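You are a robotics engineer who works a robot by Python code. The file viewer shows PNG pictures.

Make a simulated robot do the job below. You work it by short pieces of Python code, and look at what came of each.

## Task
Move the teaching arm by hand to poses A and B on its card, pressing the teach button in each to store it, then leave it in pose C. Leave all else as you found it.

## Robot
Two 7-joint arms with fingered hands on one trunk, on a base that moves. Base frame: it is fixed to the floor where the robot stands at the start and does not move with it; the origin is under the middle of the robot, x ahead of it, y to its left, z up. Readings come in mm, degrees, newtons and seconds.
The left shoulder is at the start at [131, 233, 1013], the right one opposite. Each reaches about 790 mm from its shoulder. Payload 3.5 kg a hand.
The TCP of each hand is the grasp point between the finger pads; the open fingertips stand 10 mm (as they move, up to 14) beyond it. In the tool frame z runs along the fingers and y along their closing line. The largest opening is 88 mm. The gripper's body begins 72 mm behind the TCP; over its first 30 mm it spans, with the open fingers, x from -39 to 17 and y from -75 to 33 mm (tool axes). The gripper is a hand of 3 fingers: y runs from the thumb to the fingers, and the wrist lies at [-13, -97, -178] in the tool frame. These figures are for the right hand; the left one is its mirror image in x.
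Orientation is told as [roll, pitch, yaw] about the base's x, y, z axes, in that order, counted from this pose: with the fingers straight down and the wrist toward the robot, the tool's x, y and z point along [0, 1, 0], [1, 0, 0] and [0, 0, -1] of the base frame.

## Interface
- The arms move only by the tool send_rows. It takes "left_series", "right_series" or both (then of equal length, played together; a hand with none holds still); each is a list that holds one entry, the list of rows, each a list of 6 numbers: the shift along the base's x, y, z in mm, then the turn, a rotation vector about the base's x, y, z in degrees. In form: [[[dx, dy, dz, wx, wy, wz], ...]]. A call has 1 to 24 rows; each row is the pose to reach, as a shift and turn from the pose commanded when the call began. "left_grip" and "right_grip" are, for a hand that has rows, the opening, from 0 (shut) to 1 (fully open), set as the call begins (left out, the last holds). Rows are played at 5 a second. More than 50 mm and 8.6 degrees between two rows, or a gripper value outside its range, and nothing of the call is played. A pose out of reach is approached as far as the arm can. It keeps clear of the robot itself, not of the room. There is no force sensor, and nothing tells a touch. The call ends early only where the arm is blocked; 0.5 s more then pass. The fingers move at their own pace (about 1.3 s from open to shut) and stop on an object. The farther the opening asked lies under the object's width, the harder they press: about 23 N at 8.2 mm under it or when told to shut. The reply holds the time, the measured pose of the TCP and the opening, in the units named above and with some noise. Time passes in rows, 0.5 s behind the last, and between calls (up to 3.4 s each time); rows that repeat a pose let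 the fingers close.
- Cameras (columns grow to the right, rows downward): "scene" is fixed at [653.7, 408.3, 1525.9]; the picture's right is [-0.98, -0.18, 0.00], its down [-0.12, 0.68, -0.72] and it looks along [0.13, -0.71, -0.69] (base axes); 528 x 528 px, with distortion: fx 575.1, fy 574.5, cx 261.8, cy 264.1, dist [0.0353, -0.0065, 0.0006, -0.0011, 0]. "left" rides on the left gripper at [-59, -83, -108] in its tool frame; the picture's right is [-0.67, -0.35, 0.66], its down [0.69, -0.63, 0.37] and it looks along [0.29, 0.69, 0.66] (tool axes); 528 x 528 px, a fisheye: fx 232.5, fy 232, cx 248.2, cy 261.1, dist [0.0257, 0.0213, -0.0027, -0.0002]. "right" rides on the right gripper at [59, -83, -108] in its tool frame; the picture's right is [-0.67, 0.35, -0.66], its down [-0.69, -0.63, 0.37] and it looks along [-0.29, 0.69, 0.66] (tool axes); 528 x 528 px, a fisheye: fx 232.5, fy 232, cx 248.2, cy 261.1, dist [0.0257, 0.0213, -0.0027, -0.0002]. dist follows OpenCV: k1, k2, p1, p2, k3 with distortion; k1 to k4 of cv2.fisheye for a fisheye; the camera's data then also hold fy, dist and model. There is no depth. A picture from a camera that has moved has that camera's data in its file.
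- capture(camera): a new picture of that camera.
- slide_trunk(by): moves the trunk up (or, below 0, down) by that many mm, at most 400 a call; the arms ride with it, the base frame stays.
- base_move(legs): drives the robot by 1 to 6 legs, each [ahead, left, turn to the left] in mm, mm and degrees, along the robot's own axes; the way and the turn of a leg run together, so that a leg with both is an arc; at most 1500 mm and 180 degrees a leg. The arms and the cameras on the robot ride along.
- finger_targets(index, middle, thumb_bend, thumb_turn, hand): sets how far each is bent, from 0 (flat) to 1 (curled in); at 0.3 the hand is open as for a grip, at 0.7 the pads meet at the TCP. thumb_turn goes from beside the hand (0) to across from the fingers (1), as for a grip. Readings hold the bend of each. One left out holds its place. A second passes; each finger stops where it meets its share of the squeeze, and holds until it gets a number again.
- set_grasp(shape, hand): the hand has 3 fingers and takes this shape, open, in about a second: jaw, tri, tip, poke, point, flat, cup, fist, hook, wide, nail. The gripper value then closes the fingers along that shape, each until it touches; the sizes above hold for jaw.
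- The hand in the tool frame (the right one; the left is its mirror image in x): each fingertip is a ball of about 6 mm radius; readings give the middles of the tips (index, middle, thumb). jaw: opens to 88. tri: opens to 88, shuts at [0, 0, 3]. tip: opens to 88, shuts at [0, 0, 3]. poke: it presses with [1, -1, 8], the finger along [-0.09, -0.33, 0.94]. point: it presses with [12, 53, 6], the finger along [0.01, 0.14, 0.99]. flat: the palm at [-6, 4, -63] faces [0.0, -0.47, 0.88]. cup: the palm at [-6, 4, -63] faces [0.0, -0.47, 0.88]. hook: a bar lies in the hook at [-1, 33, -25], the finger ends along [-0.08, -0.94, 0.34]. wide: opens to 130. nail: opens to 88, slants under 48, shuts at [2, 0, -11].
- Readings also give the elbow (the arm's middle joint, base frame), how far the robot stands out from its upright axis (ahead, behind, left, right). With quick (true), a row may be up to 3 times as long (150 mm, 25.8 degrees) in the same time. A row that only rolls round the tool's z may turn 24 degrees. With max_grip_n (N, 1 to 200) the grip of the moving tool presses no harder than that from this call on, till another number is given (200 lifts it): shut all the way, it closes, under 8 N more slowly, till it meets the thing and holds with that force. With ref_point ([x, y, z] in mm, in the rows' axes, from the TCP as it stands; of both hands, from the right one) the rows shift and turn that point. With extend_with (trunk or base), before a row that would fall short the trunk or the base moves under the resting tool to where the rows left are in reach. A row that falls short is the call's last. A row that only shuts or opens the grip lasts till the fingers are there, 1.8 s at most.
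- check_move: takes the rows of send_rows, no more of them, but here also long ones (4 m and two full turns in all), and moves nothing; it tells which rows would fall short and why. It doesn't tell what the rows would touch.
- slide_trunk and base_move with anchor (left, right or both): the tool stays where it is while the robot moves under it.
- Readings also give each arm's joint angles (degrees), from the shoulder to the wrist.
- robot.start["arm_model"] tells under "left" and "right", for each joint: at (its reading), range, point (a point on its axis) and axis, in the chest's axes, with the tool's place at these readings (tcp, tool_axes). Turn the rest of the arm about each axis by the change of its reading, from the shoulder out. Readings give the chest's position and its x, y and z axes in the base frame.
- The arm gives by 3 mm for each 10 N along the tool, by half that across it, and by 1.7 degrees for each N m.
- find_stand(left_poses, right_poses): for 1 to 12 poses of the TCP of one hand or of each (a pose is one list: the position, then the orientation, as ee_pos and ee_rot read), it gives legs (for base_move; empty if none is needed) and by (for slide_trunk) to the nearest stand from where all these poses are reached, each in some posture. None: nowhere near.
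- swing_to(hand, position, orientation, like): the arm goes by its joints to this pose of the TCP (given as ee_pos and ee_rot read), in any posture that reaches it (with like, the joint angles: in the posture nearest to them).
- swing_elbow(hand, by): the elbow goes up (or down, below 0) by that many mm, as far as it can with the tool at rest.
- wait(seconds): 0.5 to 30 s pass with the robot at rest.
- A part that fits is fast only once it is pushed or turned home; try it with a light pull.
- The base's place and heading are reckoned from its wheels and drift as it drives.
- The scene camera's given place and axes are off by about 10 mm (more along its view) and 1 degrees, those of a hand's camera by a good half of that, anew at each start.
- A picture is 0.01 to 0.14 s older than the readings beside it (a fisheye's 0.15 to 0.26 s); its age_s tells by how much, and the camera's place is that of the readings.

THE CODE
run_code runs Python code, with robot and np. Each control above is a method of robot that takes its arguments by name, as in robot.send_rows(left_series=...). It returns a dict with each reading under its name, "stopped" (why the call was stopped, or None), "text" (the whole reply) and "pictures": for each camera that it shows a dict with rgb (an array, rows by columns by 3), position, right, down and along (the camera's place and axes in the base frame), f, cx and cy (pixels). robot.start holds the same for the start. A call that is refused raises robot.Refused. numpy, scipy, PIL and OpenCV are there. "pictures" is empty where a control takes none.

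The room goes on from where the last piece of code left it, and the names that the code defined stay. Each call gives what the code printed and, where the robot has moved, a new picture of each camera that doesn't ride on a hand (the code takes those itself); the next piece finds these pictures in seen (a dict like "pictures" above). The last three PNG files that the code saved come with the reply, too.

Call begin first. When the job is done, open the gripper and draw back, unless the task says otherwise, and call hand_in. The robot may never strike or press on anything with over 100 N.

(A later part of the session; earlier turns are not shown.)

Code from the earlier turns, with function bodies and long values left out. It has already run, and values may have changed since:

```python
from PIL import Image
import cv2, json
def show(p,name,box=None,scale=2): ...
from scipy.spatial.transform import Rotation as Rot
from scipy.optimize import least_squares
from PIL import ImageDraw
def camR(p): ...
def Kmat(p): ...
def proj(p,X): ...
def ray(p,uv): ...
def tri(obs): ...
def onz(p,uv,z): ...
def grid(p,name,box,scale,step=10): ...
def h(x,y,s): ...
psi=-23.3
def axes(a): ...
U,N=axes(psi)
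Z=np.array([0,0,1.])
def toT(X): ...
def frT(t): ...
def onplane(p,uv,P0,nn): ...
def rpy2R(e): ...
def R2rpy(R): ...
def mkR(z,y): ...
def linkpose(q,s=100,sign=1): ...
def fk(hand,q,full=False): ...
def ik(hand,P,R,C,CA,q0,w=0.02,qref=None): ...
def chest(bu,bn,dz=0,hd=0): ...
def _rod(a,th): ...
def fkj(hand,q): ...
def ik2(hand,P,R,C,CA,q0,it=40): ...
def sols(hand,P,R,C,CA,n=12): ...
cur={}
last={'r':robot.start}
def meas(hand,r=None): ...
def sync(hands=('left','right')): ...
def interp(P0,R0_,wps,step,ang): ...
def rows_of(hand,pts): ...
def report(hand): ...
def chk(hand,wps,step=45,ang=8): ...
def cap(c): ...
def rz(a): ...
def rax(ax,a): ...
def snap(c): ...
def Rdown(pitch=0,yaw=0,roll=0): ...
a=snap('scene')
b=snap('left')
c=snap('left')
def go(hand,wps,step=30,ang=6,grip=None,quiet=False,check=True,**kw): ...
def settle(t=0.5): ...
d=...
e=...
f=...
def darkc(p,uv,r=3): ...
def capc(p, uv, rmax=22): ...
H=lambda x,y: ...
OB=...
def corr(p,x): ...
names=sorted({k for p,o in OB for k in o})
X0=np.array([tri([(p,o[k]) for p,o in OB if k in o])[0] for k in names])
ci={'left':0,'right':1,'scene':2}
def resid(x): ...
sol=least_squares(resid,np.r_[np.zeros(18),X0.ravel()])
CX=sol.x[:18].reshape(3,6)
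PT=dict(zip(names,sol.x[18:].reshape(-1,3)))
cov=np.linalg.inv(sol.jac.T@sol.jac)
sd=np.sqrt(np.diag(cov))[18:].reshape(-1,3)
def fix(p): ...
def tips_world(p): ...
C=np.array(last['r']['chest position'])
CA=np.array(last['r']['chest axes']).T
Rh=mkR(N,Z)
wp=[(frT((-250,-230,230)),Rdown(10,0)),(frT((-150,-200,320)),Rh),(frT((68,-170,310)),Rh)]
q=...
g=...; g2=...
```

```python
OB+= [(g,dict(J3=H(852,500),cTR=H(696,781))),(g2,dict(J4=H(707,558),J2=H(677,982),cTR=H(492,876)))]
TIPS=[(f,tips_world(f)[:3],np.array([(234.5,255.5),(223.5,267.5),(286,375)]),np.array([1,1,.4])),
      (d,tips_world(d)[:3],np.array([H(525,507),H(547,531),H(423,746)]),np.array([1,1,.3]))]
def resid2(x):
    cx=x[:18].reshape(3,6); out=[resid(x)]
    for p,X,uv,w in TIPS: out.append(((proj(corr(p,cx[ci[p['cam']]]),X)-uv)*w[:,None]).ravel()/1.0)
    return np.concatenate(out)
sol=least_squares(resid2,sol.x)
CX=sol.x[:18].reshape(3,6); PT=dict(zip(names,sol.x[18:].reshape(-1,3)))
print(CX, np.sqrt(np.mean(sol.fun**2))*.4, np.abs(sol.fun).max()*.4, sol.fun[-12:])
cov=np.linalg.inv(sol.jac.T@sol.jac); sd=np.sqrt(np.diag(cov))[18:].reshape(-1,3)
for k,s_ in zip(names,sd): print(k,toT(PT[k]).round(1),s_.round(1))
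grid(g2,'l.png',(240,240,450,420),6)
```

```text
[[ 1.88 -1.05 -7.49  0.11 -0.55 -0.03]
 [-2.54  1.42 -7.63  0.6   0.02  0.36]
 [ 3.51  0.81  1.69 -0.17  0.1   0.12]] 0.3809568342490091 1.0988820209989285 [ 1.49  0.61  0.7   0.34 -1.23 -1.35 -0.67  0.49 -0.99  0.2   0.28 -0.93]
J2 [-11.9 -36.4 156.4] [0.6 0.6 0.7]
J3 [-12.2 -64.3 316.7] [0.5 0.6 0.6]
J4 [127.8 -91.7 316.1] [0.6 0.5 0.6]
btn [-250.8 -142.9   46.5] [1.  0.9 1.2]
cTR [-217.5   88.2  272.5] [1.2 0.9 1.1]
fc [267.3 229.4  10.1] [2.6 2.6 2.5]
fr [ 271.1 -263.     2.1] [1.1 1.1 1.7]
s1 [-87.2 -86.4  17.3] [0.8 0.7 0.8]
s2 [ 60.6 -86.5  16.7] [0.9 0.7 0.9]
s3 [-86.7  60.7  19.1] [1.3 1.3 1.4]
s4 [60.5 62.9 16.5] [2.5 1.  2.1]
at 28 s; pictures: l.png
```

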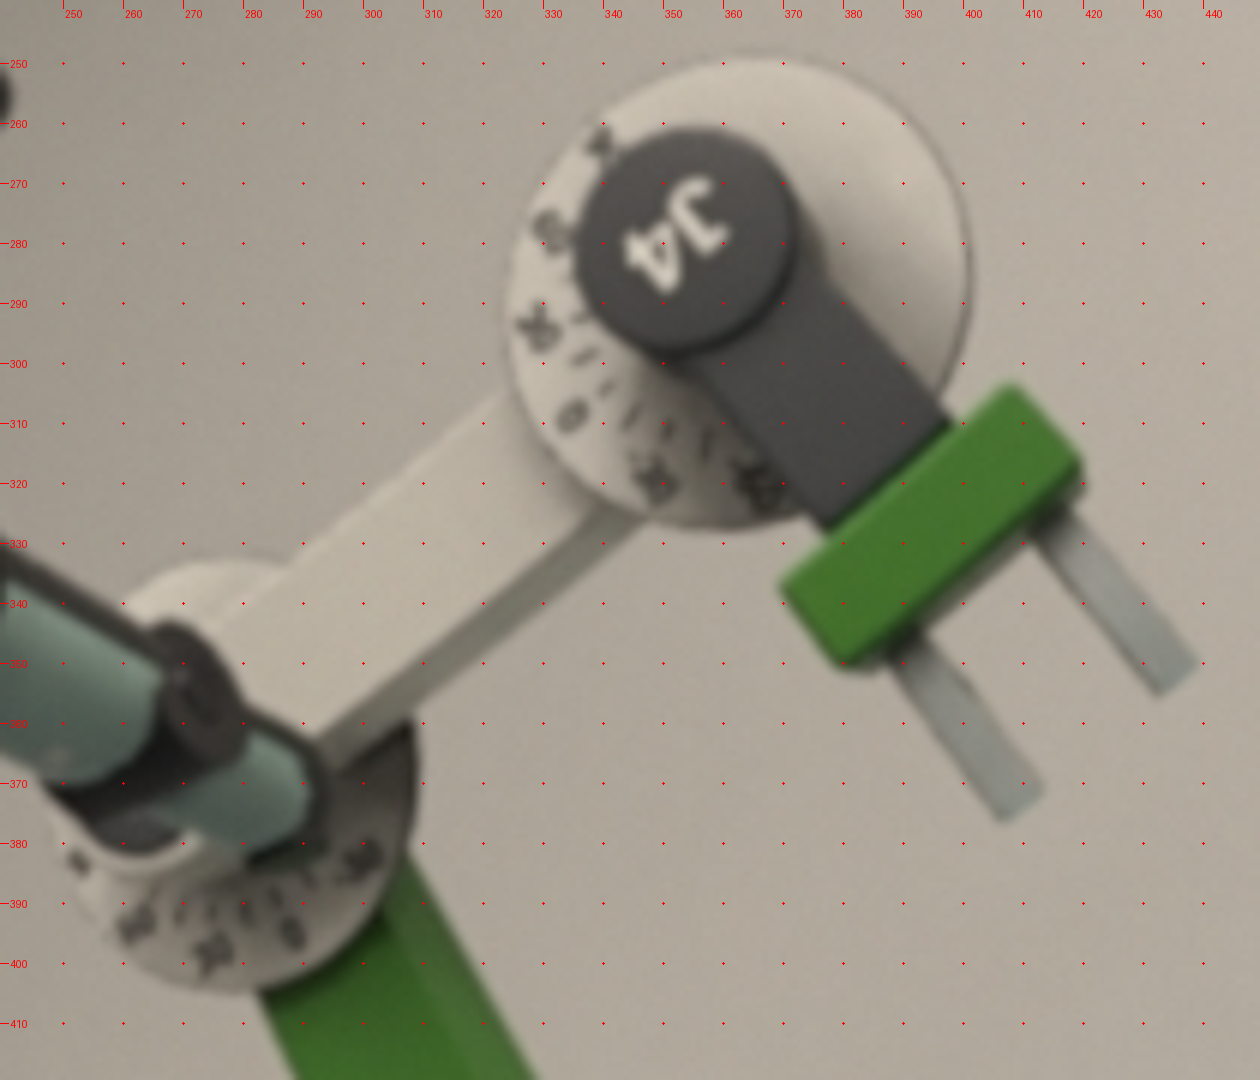

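```python
O=frT((-12.6,-12.3,6.5))
print(O); 
for k in names: print(k,toT(PT[k]).round(1))
H2,L2,L3=150.,160.,140.
def frames(q):
    u,n=axes(psi+q[0]); an=np.radians(np.cumsum(q[1:4]))
    d=[u*np.sin(a)+Z*np.cos(a) for a in an]; e=[-u*np.cos(a)+Z*np.sin(a) for a in an]
    j2=O+Z*H2; j3=j2+L2*d[0]; j4=j3+L3*d[1]
    return n,[j2,j3,j4],d,e
def wire(q):
    n,J,d,e=frames(q); segs=[]
    def circ(c,r,col):
        t=np.linspace(0,2*np.pi,40); segs.append((c+r*(np.outer(np.cos(t),d[0])+np.outer(np.sin(t),e[0])),col))
    def box(i,s0,s1,w,n0,n1,col):
        for a in(-w/2,w/2):
            for nn in(n0,n1): segs.append((np.array([J[i]+d[i]*s+e[i]*a+n*nn for s in np.linspace(s0,s1,8)]),col))
        for s in(s0,s1): segs.append((np.array([J[i]+d[i]*s+e[i]*a+n*nn for a,nn in[(-w/2,n0),(w/2,n0),(w/2,n1),(-w/2,n1),(-w/2,n0)]]),col))
    G=GEO
    circ(J[0]-24*n,22,'red');circ(J[1]-52*n,20,'red');circ(J[2]-79.5*n,G['r4'],'red')
    circ(J[1]+G['d3']*n,G['R3'],'cyan');circ(J[2]+G['d4']*n,G['R4'],'cyan')
    box(0,25,130,28,-22,0,'yellow');box(1,25,110,G['w3'],G['f0'],G['f1'],'blue')
    box(2,15,45,G['w4'],G['h0'],G['h1'],'magenta');box(2,45,61,48,G['h0']-2,G['h1']+2,'orange');box(2,61,93,32,-74,-62,'white')
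    return segs
GEO=dict(r4=18,d3=-25,R3=44,d4=-53,R4=39,w3=26,f0=-50,f1=-28,w4=24,h0=-78,h1=-57)
def overlay(p,q,name=None,scale=5,pad=12,extra=[]):
    p=fix(p); segs=wire(q)+extra; uv=[proj(p,s) for s,_ in segs]; A=np.concatenate(uv)
    x0,y0=np.clip(A.min(0)-pad,0,527).astype(int); x1,y1=np.clip(A.max(0)+pad,0,528).astype(int)
    scale=min(scale,max(2,int(1300/max(x1-x0,y1-y0))))
    im=Image.fromarray(p['rgb']).crop((x0,y0,x1,y1)); im=im.resize((im.width*scale,im.height*scale),Image.BICUBIC); dr=ImageDraw.Draw(im)
    for w,(s,col) in zip(uv,segs): dr.line([tuple(v) for v in (w+.5-[x0,y0])*scale],fill=col,width=1)
    if name: im.save(name)
    return im
q0=(0,0,90,90)
overlay(g2,q0,'l.png');overlay(d,q0,'r.png',8);overlay(a,q0,'s.png',8)
```

```text
[ 739.69 -456.06  741.5 ]
J2 [  0.7 -24.1 149.9]
J3 [  0.4 -52.  310.2]
J4 [140.4 -79.4 309.6]
btn [-238.2 -130.6   40. ]
cTR [-204.9  100.5  266. ]
fc [279.9 241.7   3.6]
fr [ 283.7 -250.7   -4.4]
s1 [-74.6 -74.1  10.8]
s2 [ 73.2 -74.2  10.2]
s3 [-74.1  73.   12.6]
s4 [73.1 75.2 10. ]
at 28 s; pictures: l.png, r.png, s.png
```

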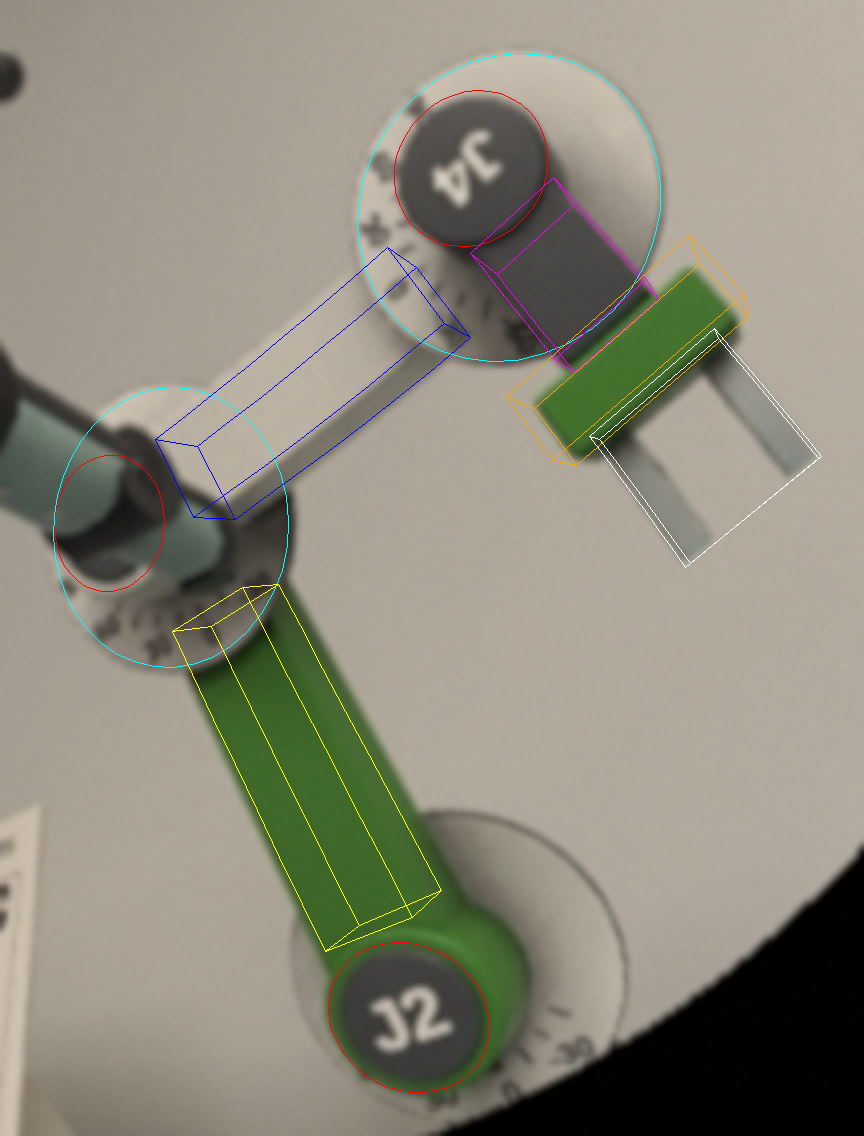

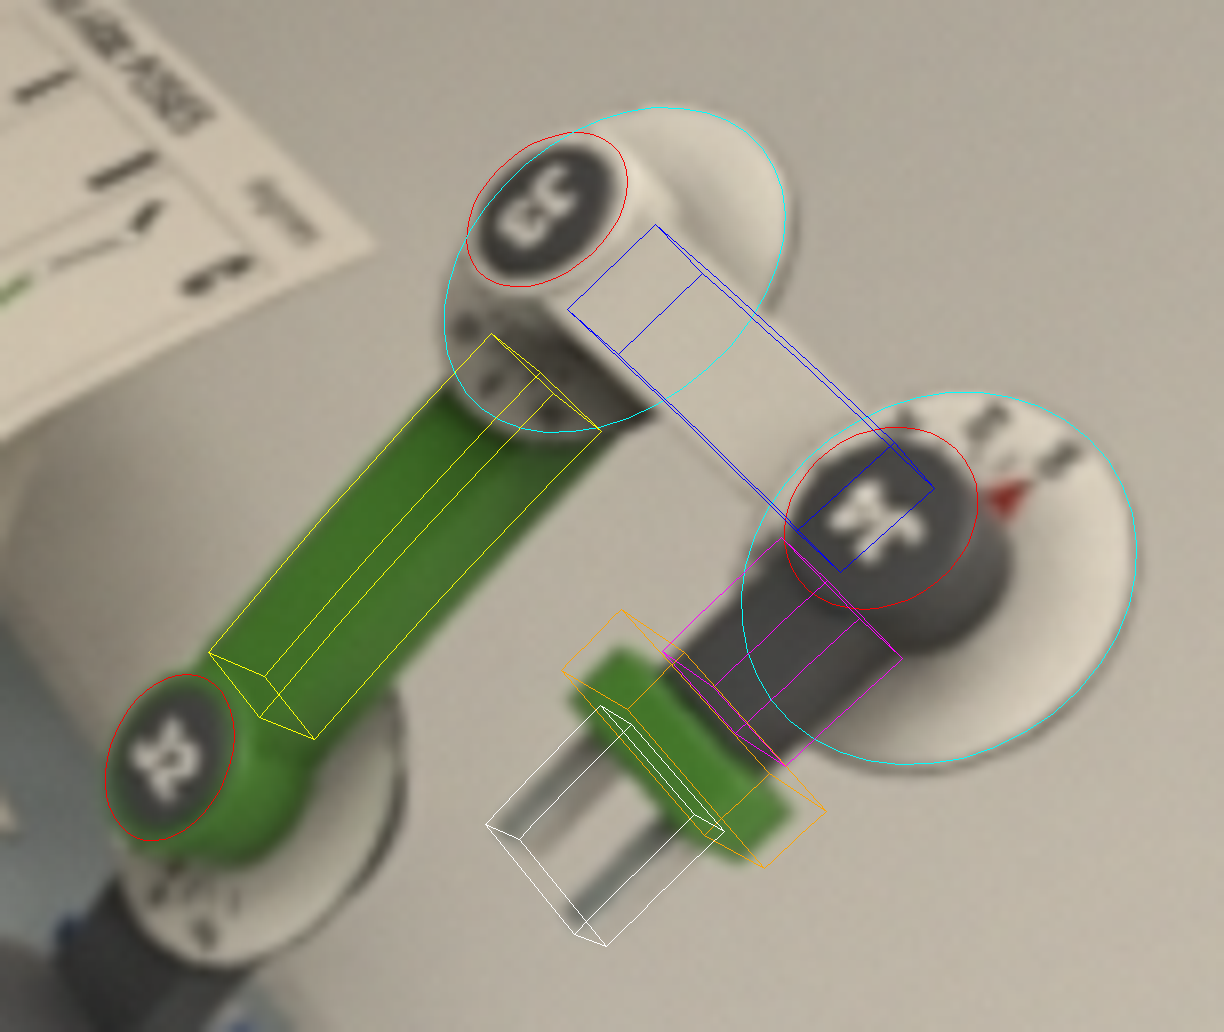

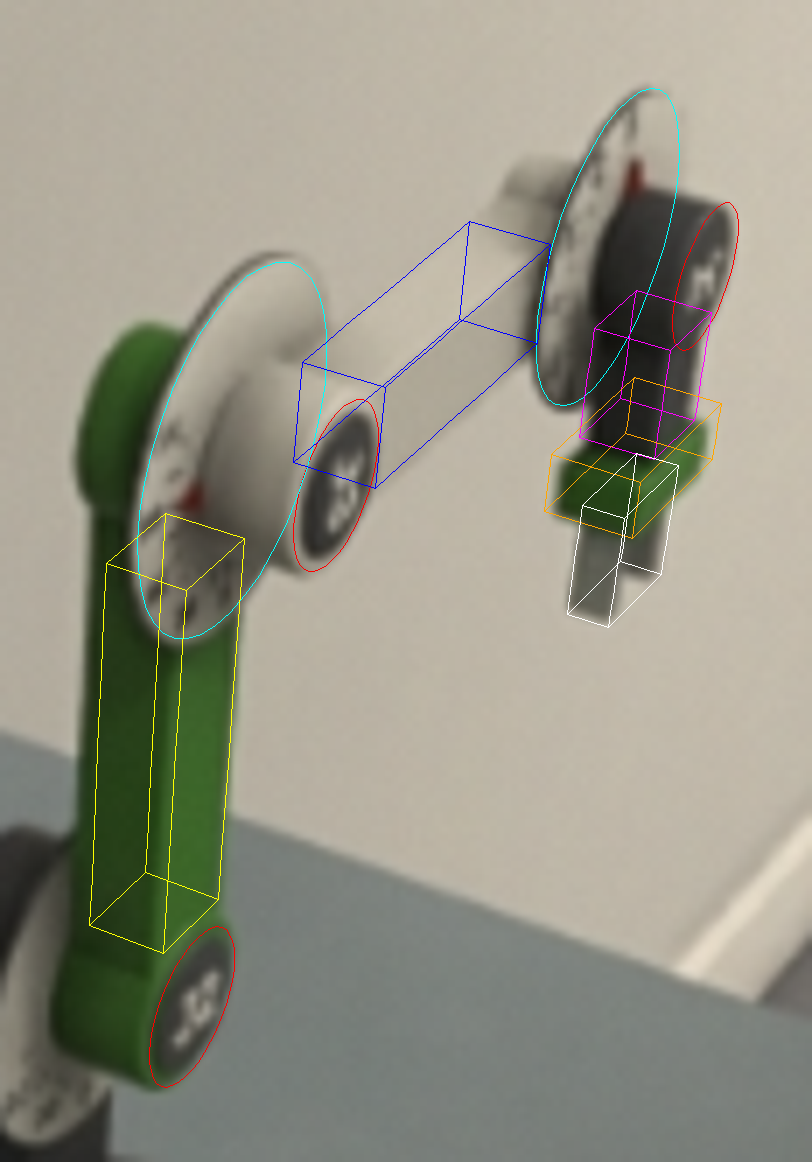

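```python
GEO.update(f0=-48,f1=-26,h0=-75,h1=-57,w4=22,R3=45,R4=40,r4=17.5)
def gpose(q,s=75,nn=-41,back=0,side=0):
    n,J,d,e=frames(list(q)+[0]*(4-len(q))); return J[1]+s*d[1]+(nn-back)*n+side*e[1],mkR(n,e[1])
def qpath(qa,qb,stepdeg=3):
    qa=np.array(qa,float);qb=np.array(qb,float);k=max(1,int(np.ceil(max(np.abs(qb-qa).max(),abs(np.sum((qb-qa)[1:])))/stepdeg)))
    return [qa+(qb-qa)*i/k for i in range(1,k+1)]
def simik(hand,wps,dz=0,every=1):
    C=np.array(last['r']['chest position'])+[0,0,dz];CA=np.array(last['r']['chest axes']).T;q=np.array(last['r'][hand+'_joint angles'])
    for i,(P,R) in enumerate(wps):
        q,e_,m,ps=ik2(hand,P,R,C,CA,q,15)
        if i%every==0 or i==len(wps)-1: print(toT(P).round(0),q.round(0),'err',round(e_,1),'marg',round(m),'elbow',toT(ps[3]).round(0))
seq=[(0,0,90),(30,0,90),(30,-30,60),(30,15,75),(-30,15,75),(-30,45,60),(-30,15,75),(15,15,75),(15,-15,30)]
wps=[gpose(seq[0])]
for qa,qb in zip(seq,seq[1:]): wps+=[gpose(q) for q in qpath(qa,qb,30)]
simik('left',wps)
r=robot.check_move(left_series=[rows_of('left',wps[:24])]);print(r['text'])
```

```text
[ 75. -41. 310.] [ 58.  12. -16. 104. -56. -38.  76.] err 0.0 marg 35 elbow [ -82. -398.   34.]
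[ 85.   2. 310.] [ 73.  -1. -16.  75. -78. -68.  92.] err 0.0 marg 22 elbow [   3. -364.   86.]
[ 41. -24. 342.] [ 76.  -3. -12.  76. -74. -86. 119.] err 0.0 marg 20 elbow [  16. -357.  102.]
[-16. -57. 354.] [  77.   -4.   -5.   83.  -65. -100.  140.] err 0.0 marg 19 elbow [  23. -356.  107.]
[ 59. -13. 346.] [ 82.   2. -20.  69. -62. -96. 125.] err 0.0 marg 25 elbow [   5. -338.  128.]
[121.  23. 305.] [ 84.   6. -34.  61. -56. -87. 106.] err 0.0 marg 29 elbow [  -5. -330.  139.]
[116. -41. 305.] [ 69.  26. -38. 100. -45. -66.  99.] err 0.0 marg 44 elbow [-127. -353.   94.]
[ 80. -94. 305.] [ 58.  46. -31. 114. -52. -33. 118.] err 0.0 marg 30 elbow [-237. -402.  101.]
[ 140. -128.  244.] [ 55.  41. -39. 114. -71. -31. 114.] err 0.0 marg 30 elbow [-220. -409.   76.]
[ 80. -94. 305.] [ 57.  44. -28. 114. -52. -31. 115.] err 0.0 marg 30 elbow [-231. -404.   91.]
[110. -56. 305.] [ 66.  30. -36. 106. -45. -57.  99.] err 0.0 marg 38 elbow [-153. -364.   87.]
[123.  -9. 305.] [ 75.  15. -37.  84. -52. -76.  99.] err 0.0 marg 38 elbow [ -64. -340.  104.]
[ 90. -18. 341.] [ 77.   9. -28.  83. -53. -85. 117.] err 0.0 marg 32 elbow [ -32. -341.  108.]
[ 44. -31. 367.] [ 79.   4. -18.  85. -50. -94. 132.] err 0.0 marg 27 elbow [  -8. -341.  115.]
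[-11. -45. 377.] [  80.   -1.   -6.   90.  -45. -101.  145.] err 0.0 marg 22 elbow [  11. -343.  122.]
every row is in reach
left fingertips at the last pose, as now bent (base frame): [[710.0, -383.0, 1137.0], [712.0, -379.0, 1124.0], [696.0, -477.0, 1107.0]]
at 28 s; pictures: scene
```

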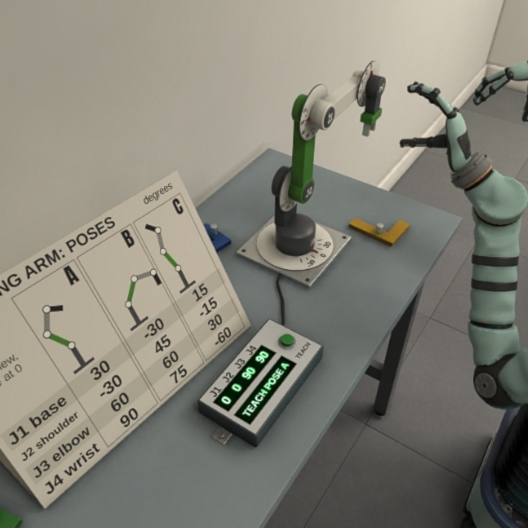

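```python
def disp(n=2):
    ims=[cap('scene')['rgb'].astype(np.float32) for i in range(n)]; im=np.mean(ims,0).astype(np.uint8)
    src=np.float32([h(497,1003,2.5),h(672,799,2.5),h(807,866,2.5),h(640,1083,2.5)]); dst=np.float32([[10,10],[790,10],[790,420],[10,420]])
    return Image.fromarray(cv2.warpPerspective(im,cv2.getPerspectiveTransform(src,dst),(800,430),flags=cv2.INTER_CUBIC))
def look(q=None,cams=('right',),name='v.png'):
    D=disp(); ims=[D]
    s=snap('scene')
    if q is not None: o=overlay(s,q,scale=4,pad=40)
    else: o=Image.fromarray(s['rgb']).crop((220,0,480,260)).resize((780,780),Image.BICUBIC)
    W=Image.new('RGB',(max(800,o.width),430+o.height)); W.paste(D,(0,0)); W.paste(o,(0,430)); W.save(name)
    for c_ in cams:
        p=snap(c_)
        if q is not None: overlay(p,q,c_[0]+'.png',scale=5,pad=40)
        else: show(p,c_[0]+'.png')
r=robot.swing_elbow(hand='left',by=50); last['r']=r; print(r['left_elbow'],r['left_joint angles']); sync(['left'])
go('left',[gpose(q0,back=50)],grip=0.65,step=20)
go('left',[gpose(q0)],step=10)
look(q0,('right','left'))
```

```text
[424.9, -155.1, 779.3] [54.5, 26.1, -33.7, 129.7, -39.5, -69.6, 79.2]
left T [ 74.3 -89.  307.1] err(T) [-0.7  2.  -2.9] rot err [-0.4  0.1 -0.1] w 57.8 q [59.4, 27.1, -29.9, 116.4, -41.6, -61.8, 85.9] t 30.5
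left T [ 74.2 -39.5 307.4] err(T) [-0.8  1.5 -2.6] rot err [-0.4  0.1 -0.2] w 58.2 q [64.1, 26.9, -29.4, 104.5, -46.0, -56.6, 92.7] t 32.3
at 32 s; pictures: scene, v.png, r.png, l.png
```

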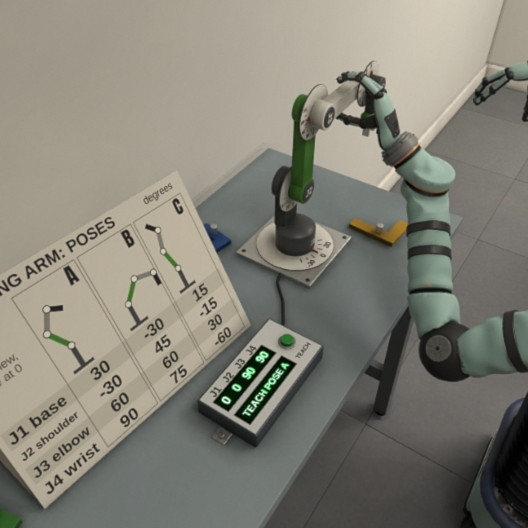

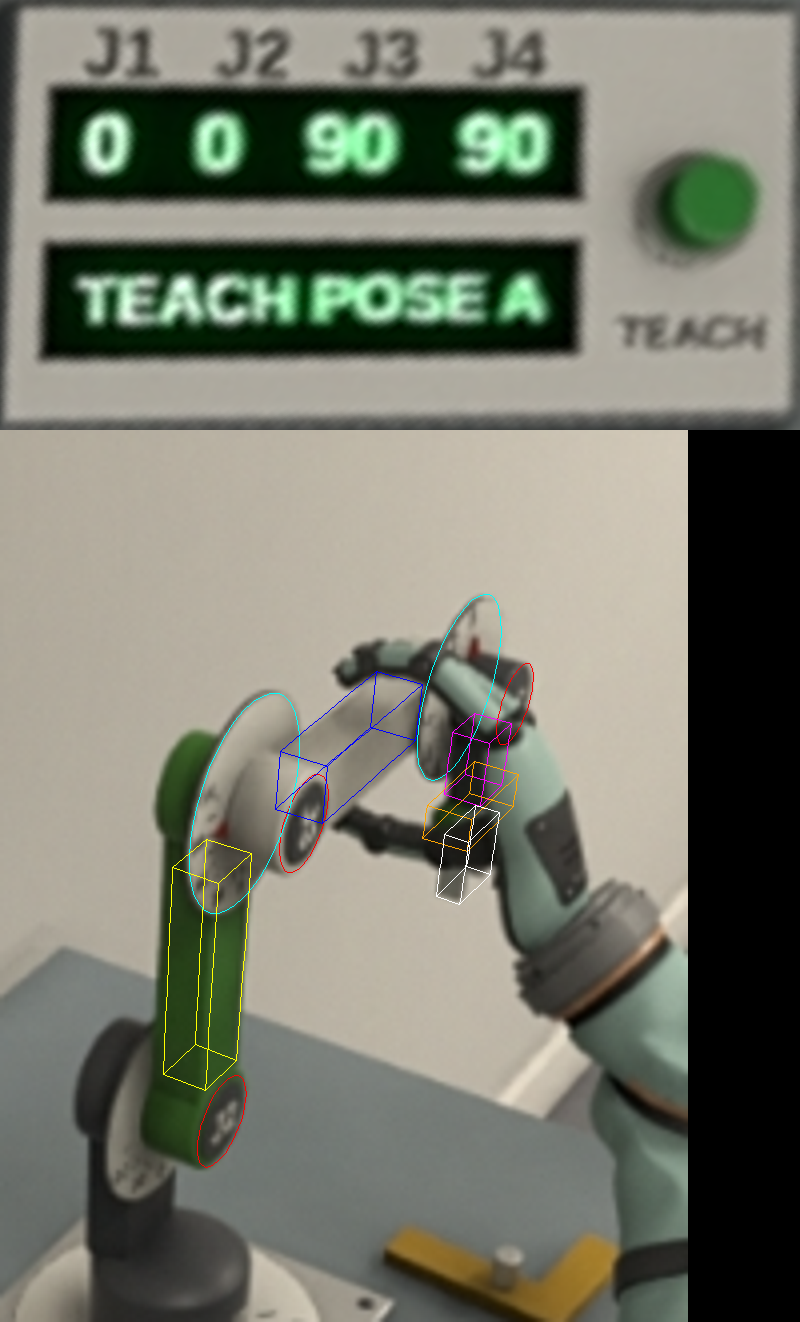

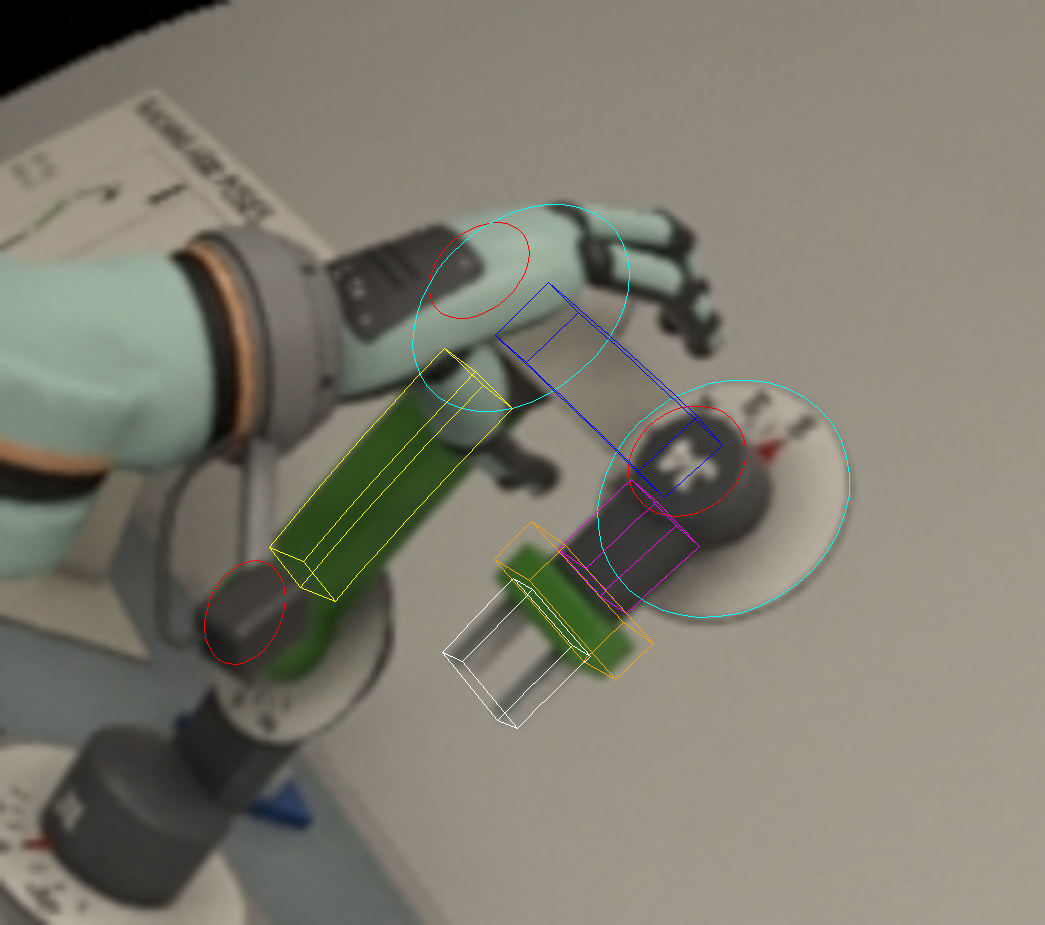

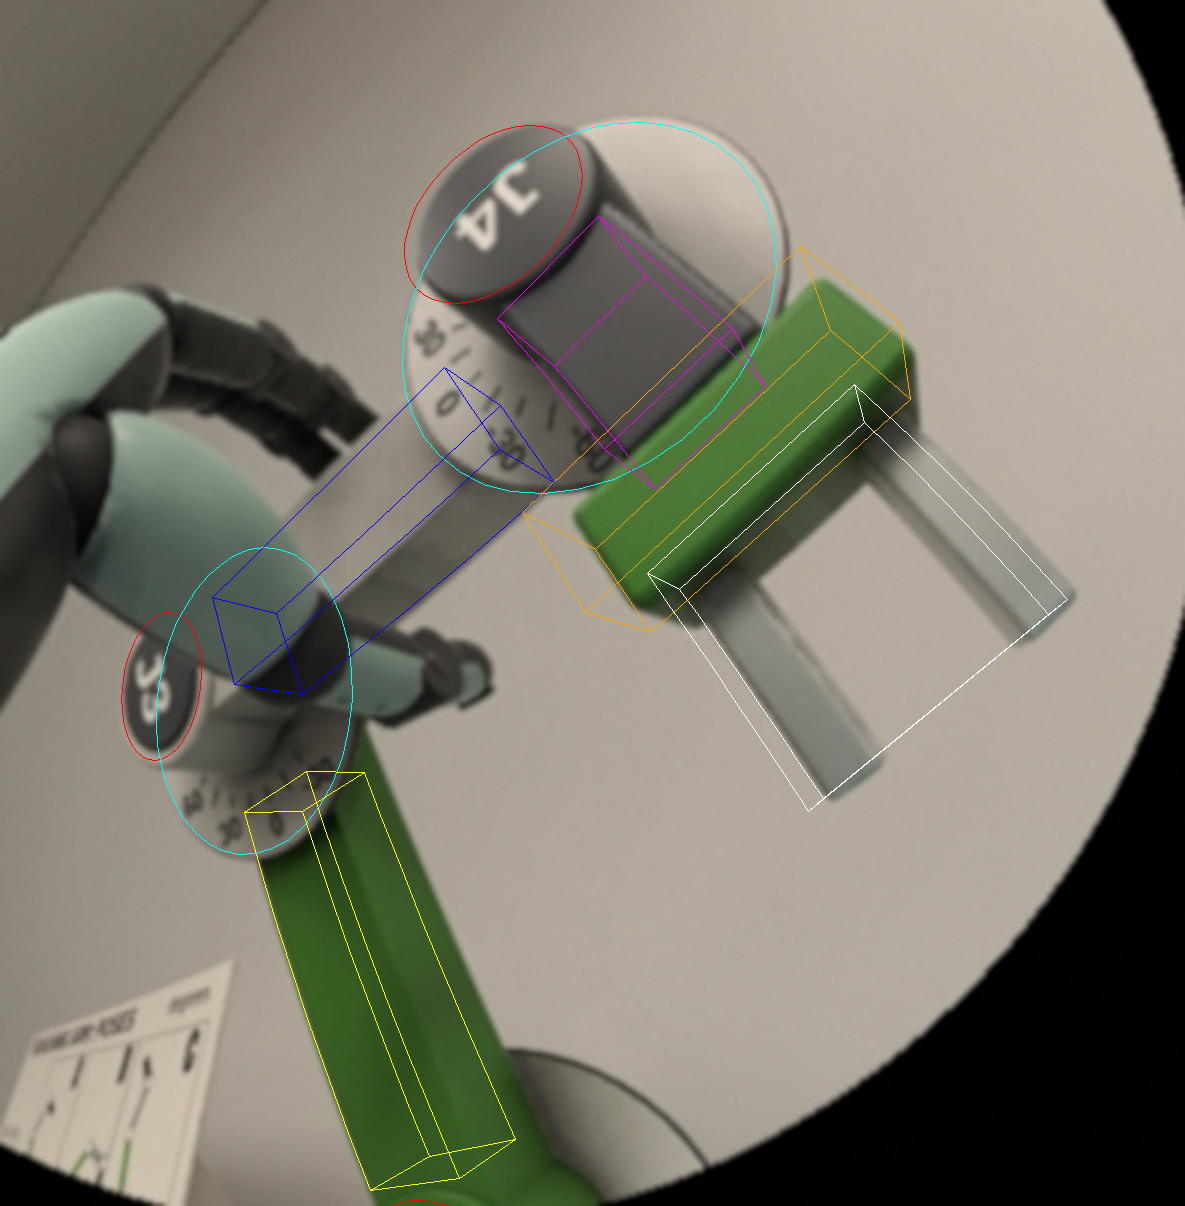

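```python
settle(); sync(['left'])
go('left',[gpose(q0,nn=-40)],step=10)
go('left',[cur['left']],grip=0.38)
print(last['r']['left_fingertips'])
go('left',[cur['left']]*3,grip=0.0)
print(last['r']['left_fingertips'],last['r']['left_bend'])
look(q0,('right','left'))
```

```text
left T [ 74.6 -40.1 309.2] err(T) [-0.4 -0.1 -0.8] rot err [ 0.3 -0.1  0. ] w 58.2 q [64.4, 27.3, -29.4, 104.8, -45.2, -56.5, 91.5] t 33.4
left T [ 74.6 -40.2 309.2] err(T) [-0.4 -0.2 -0.8] rot err [ 0.2 -0.1 -0.2] w 31.9 q [64.4, 27.2, -29.4, 104.9, -45.1, -56.5, 91.5] t 34.7
[[-4.7, 23.4, 3.1], [8.9, 23.3, 3.3], [0.5, -23.5, 2.9]]
left T [ 74.8 -39.8 309. ] err(T) [-0.2  0.2 -1. ] rot err [ 0.3  0.1 -0.1] w 21.2 q [64.4, 27.2, -29.3, 105.2, -44.6, -56.7, 91.0] t 36.8
[[-5.6, 15.5, 2.6], [8.7, 16.9, 2.4], [0.8, -19.3, 2.7]] [0.61, 0.61, 0.58, 1.0]
at 37 s; pictures: scene, v.png, r.png, l.png
```

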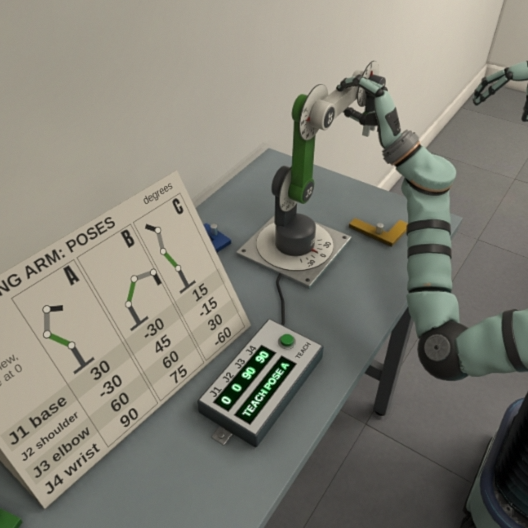

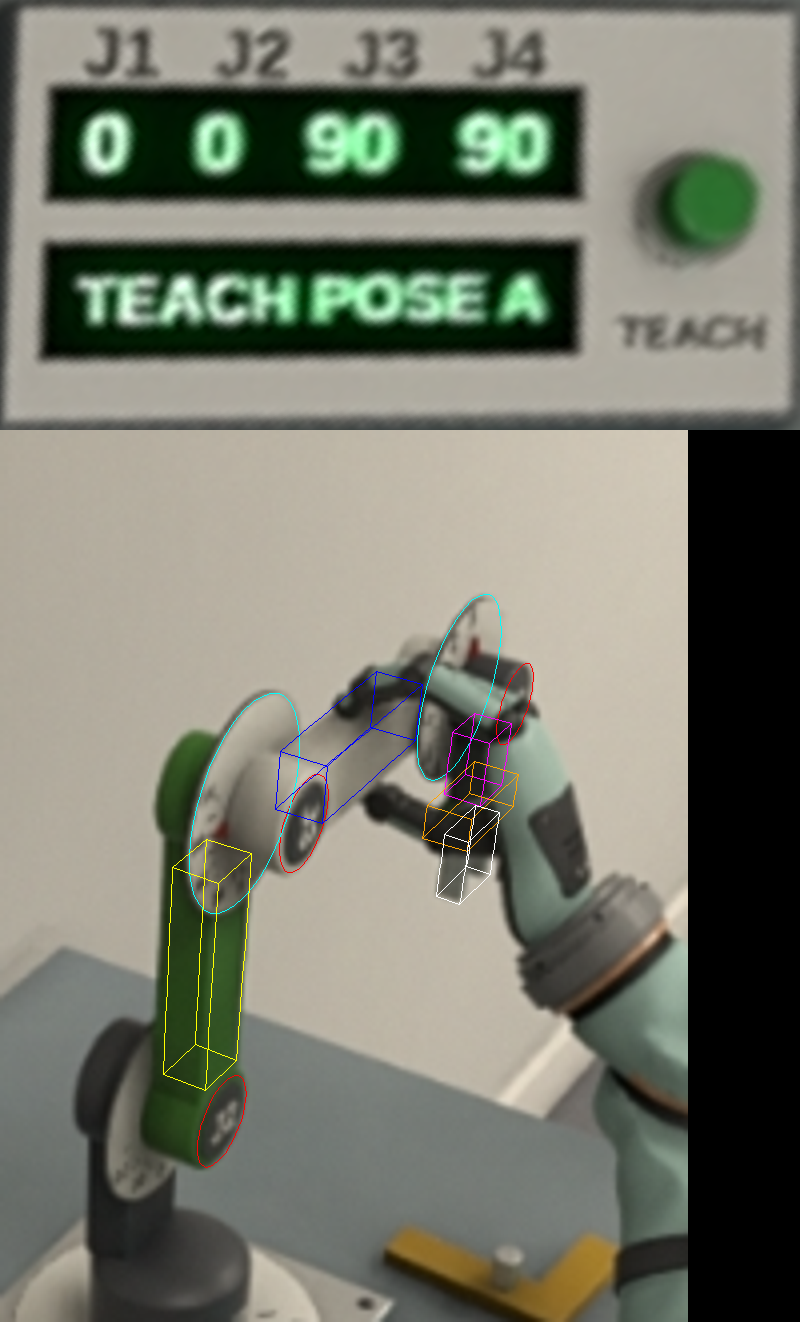

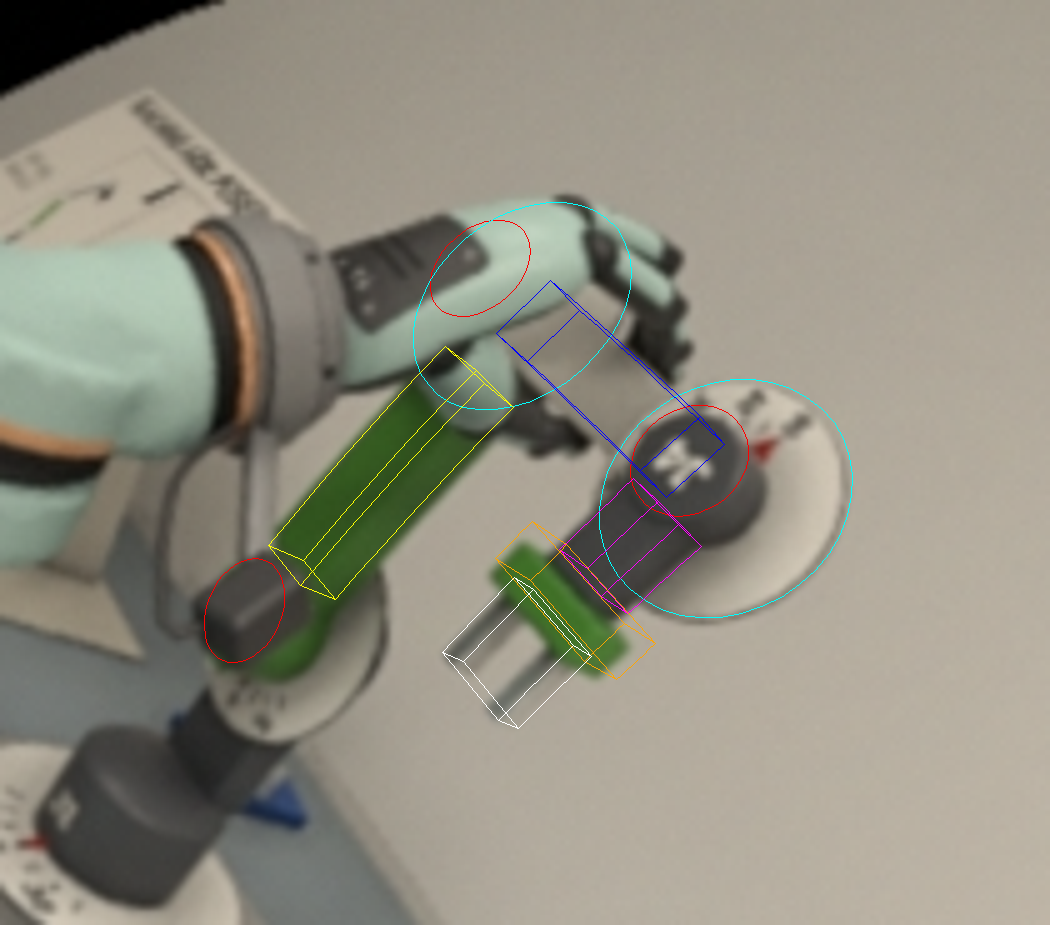

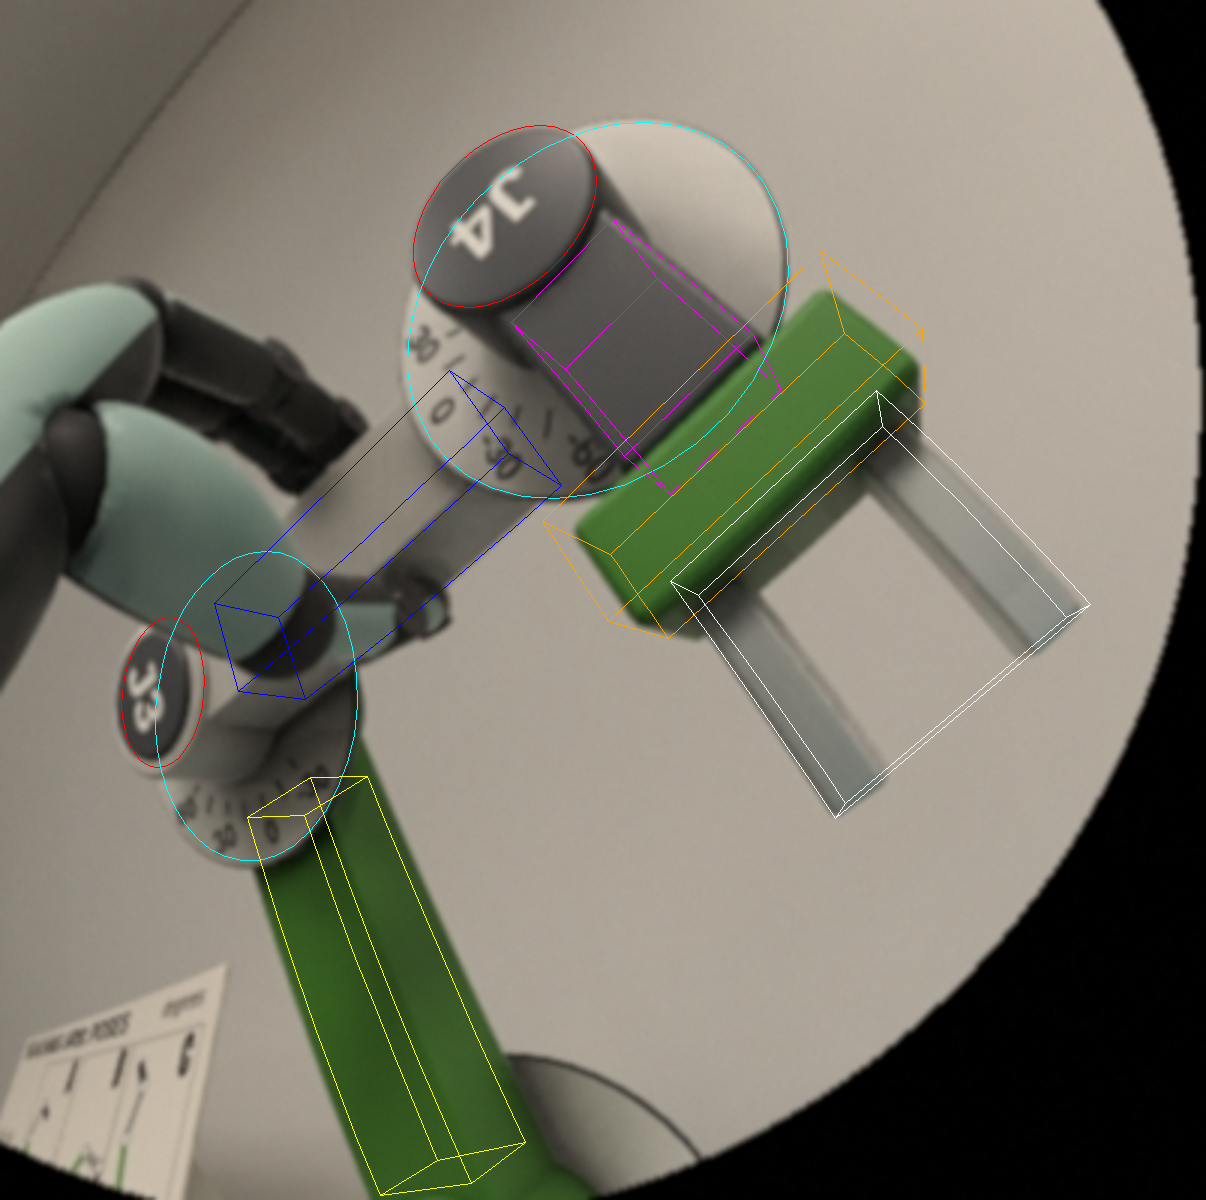

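```python
qc=np.array([0,0,90.])
GP=dict(s=75,nn=-40)
def lead(q,stepdeg=2):
    global qc
    ok=go('left',[gpose(x,**GP) for x in qpath(qc,q,stepdeg)]+[gpose(q,**GP)],step=30,ang=8)
    if ok: qc=np.array(q,float)
    print(last['r']['left_fingertips'])
    return ok
lead((10,0,90),1.5)
look((10,0,90,90),('left',))
```

```text
left T [ 79.3 -27.5 310.1] err(T) [-1.5 -1.1  0.1] rot err [0.2 0.2 0. ] w 21.2 q [67.8, 20.8, -30.2, 98.5, -48.8, -65.5, 89.8] t 38.5
[[-5.6, 15.5, 2.6], [8.7, 16.9, 2.4], [0.8, -19.3, 2.7]]
at 39 s; pictures: scene, v.png, l.png
```

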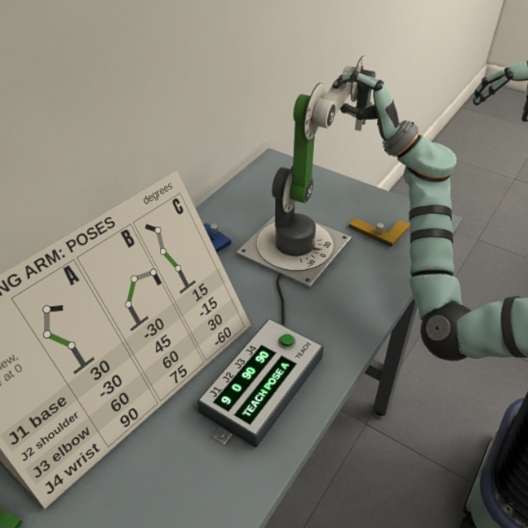

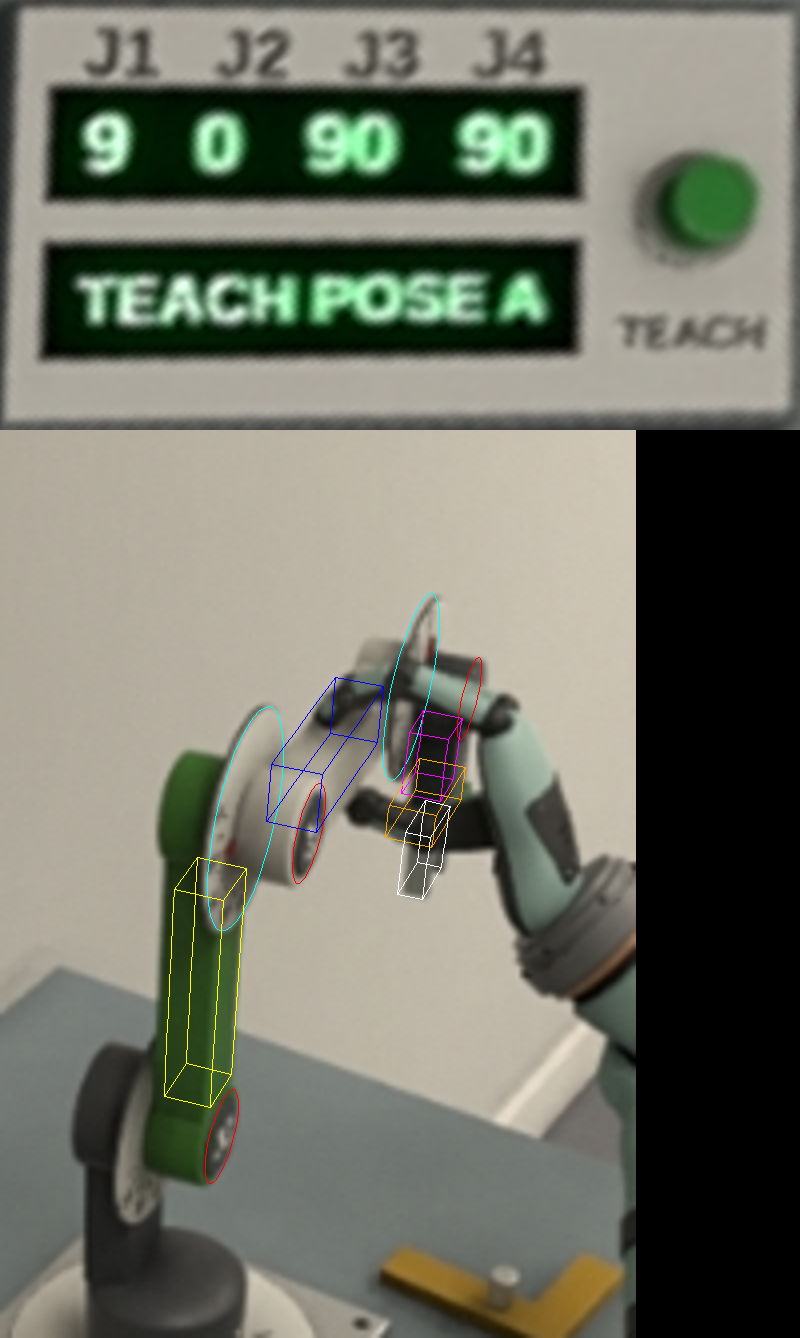

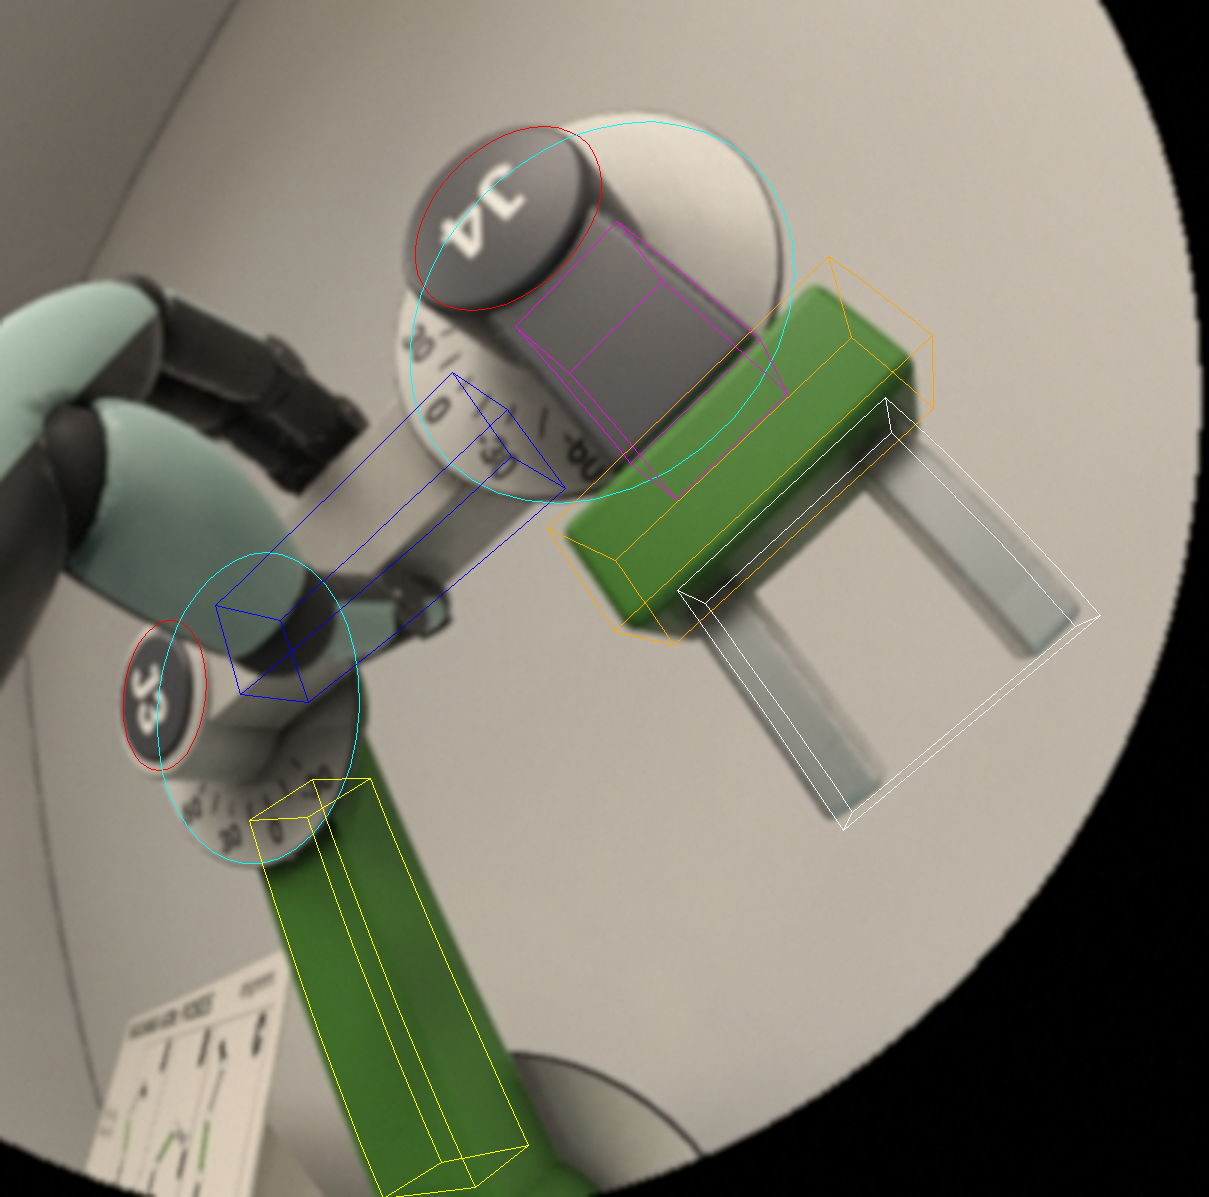

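```python
lead((31,0,90),1.5)
look((30,0,90,90),())
```

```text
left T [ 84.3   3.1 312.1] err(T) [-0.6 -1.2  2.1] rot err [-0.1  0.2  0. ] w 21.0 q [76.8, 8.1, -27.8, 76.2, -60.5, -80.7, 94.1] t 41.6
[[-5.6, 15.5, 2.6], [10.4, 15.2, 1.5], [0.8, -19.3, 2.7]]
at 42 s; pictures: scene, v.png
```

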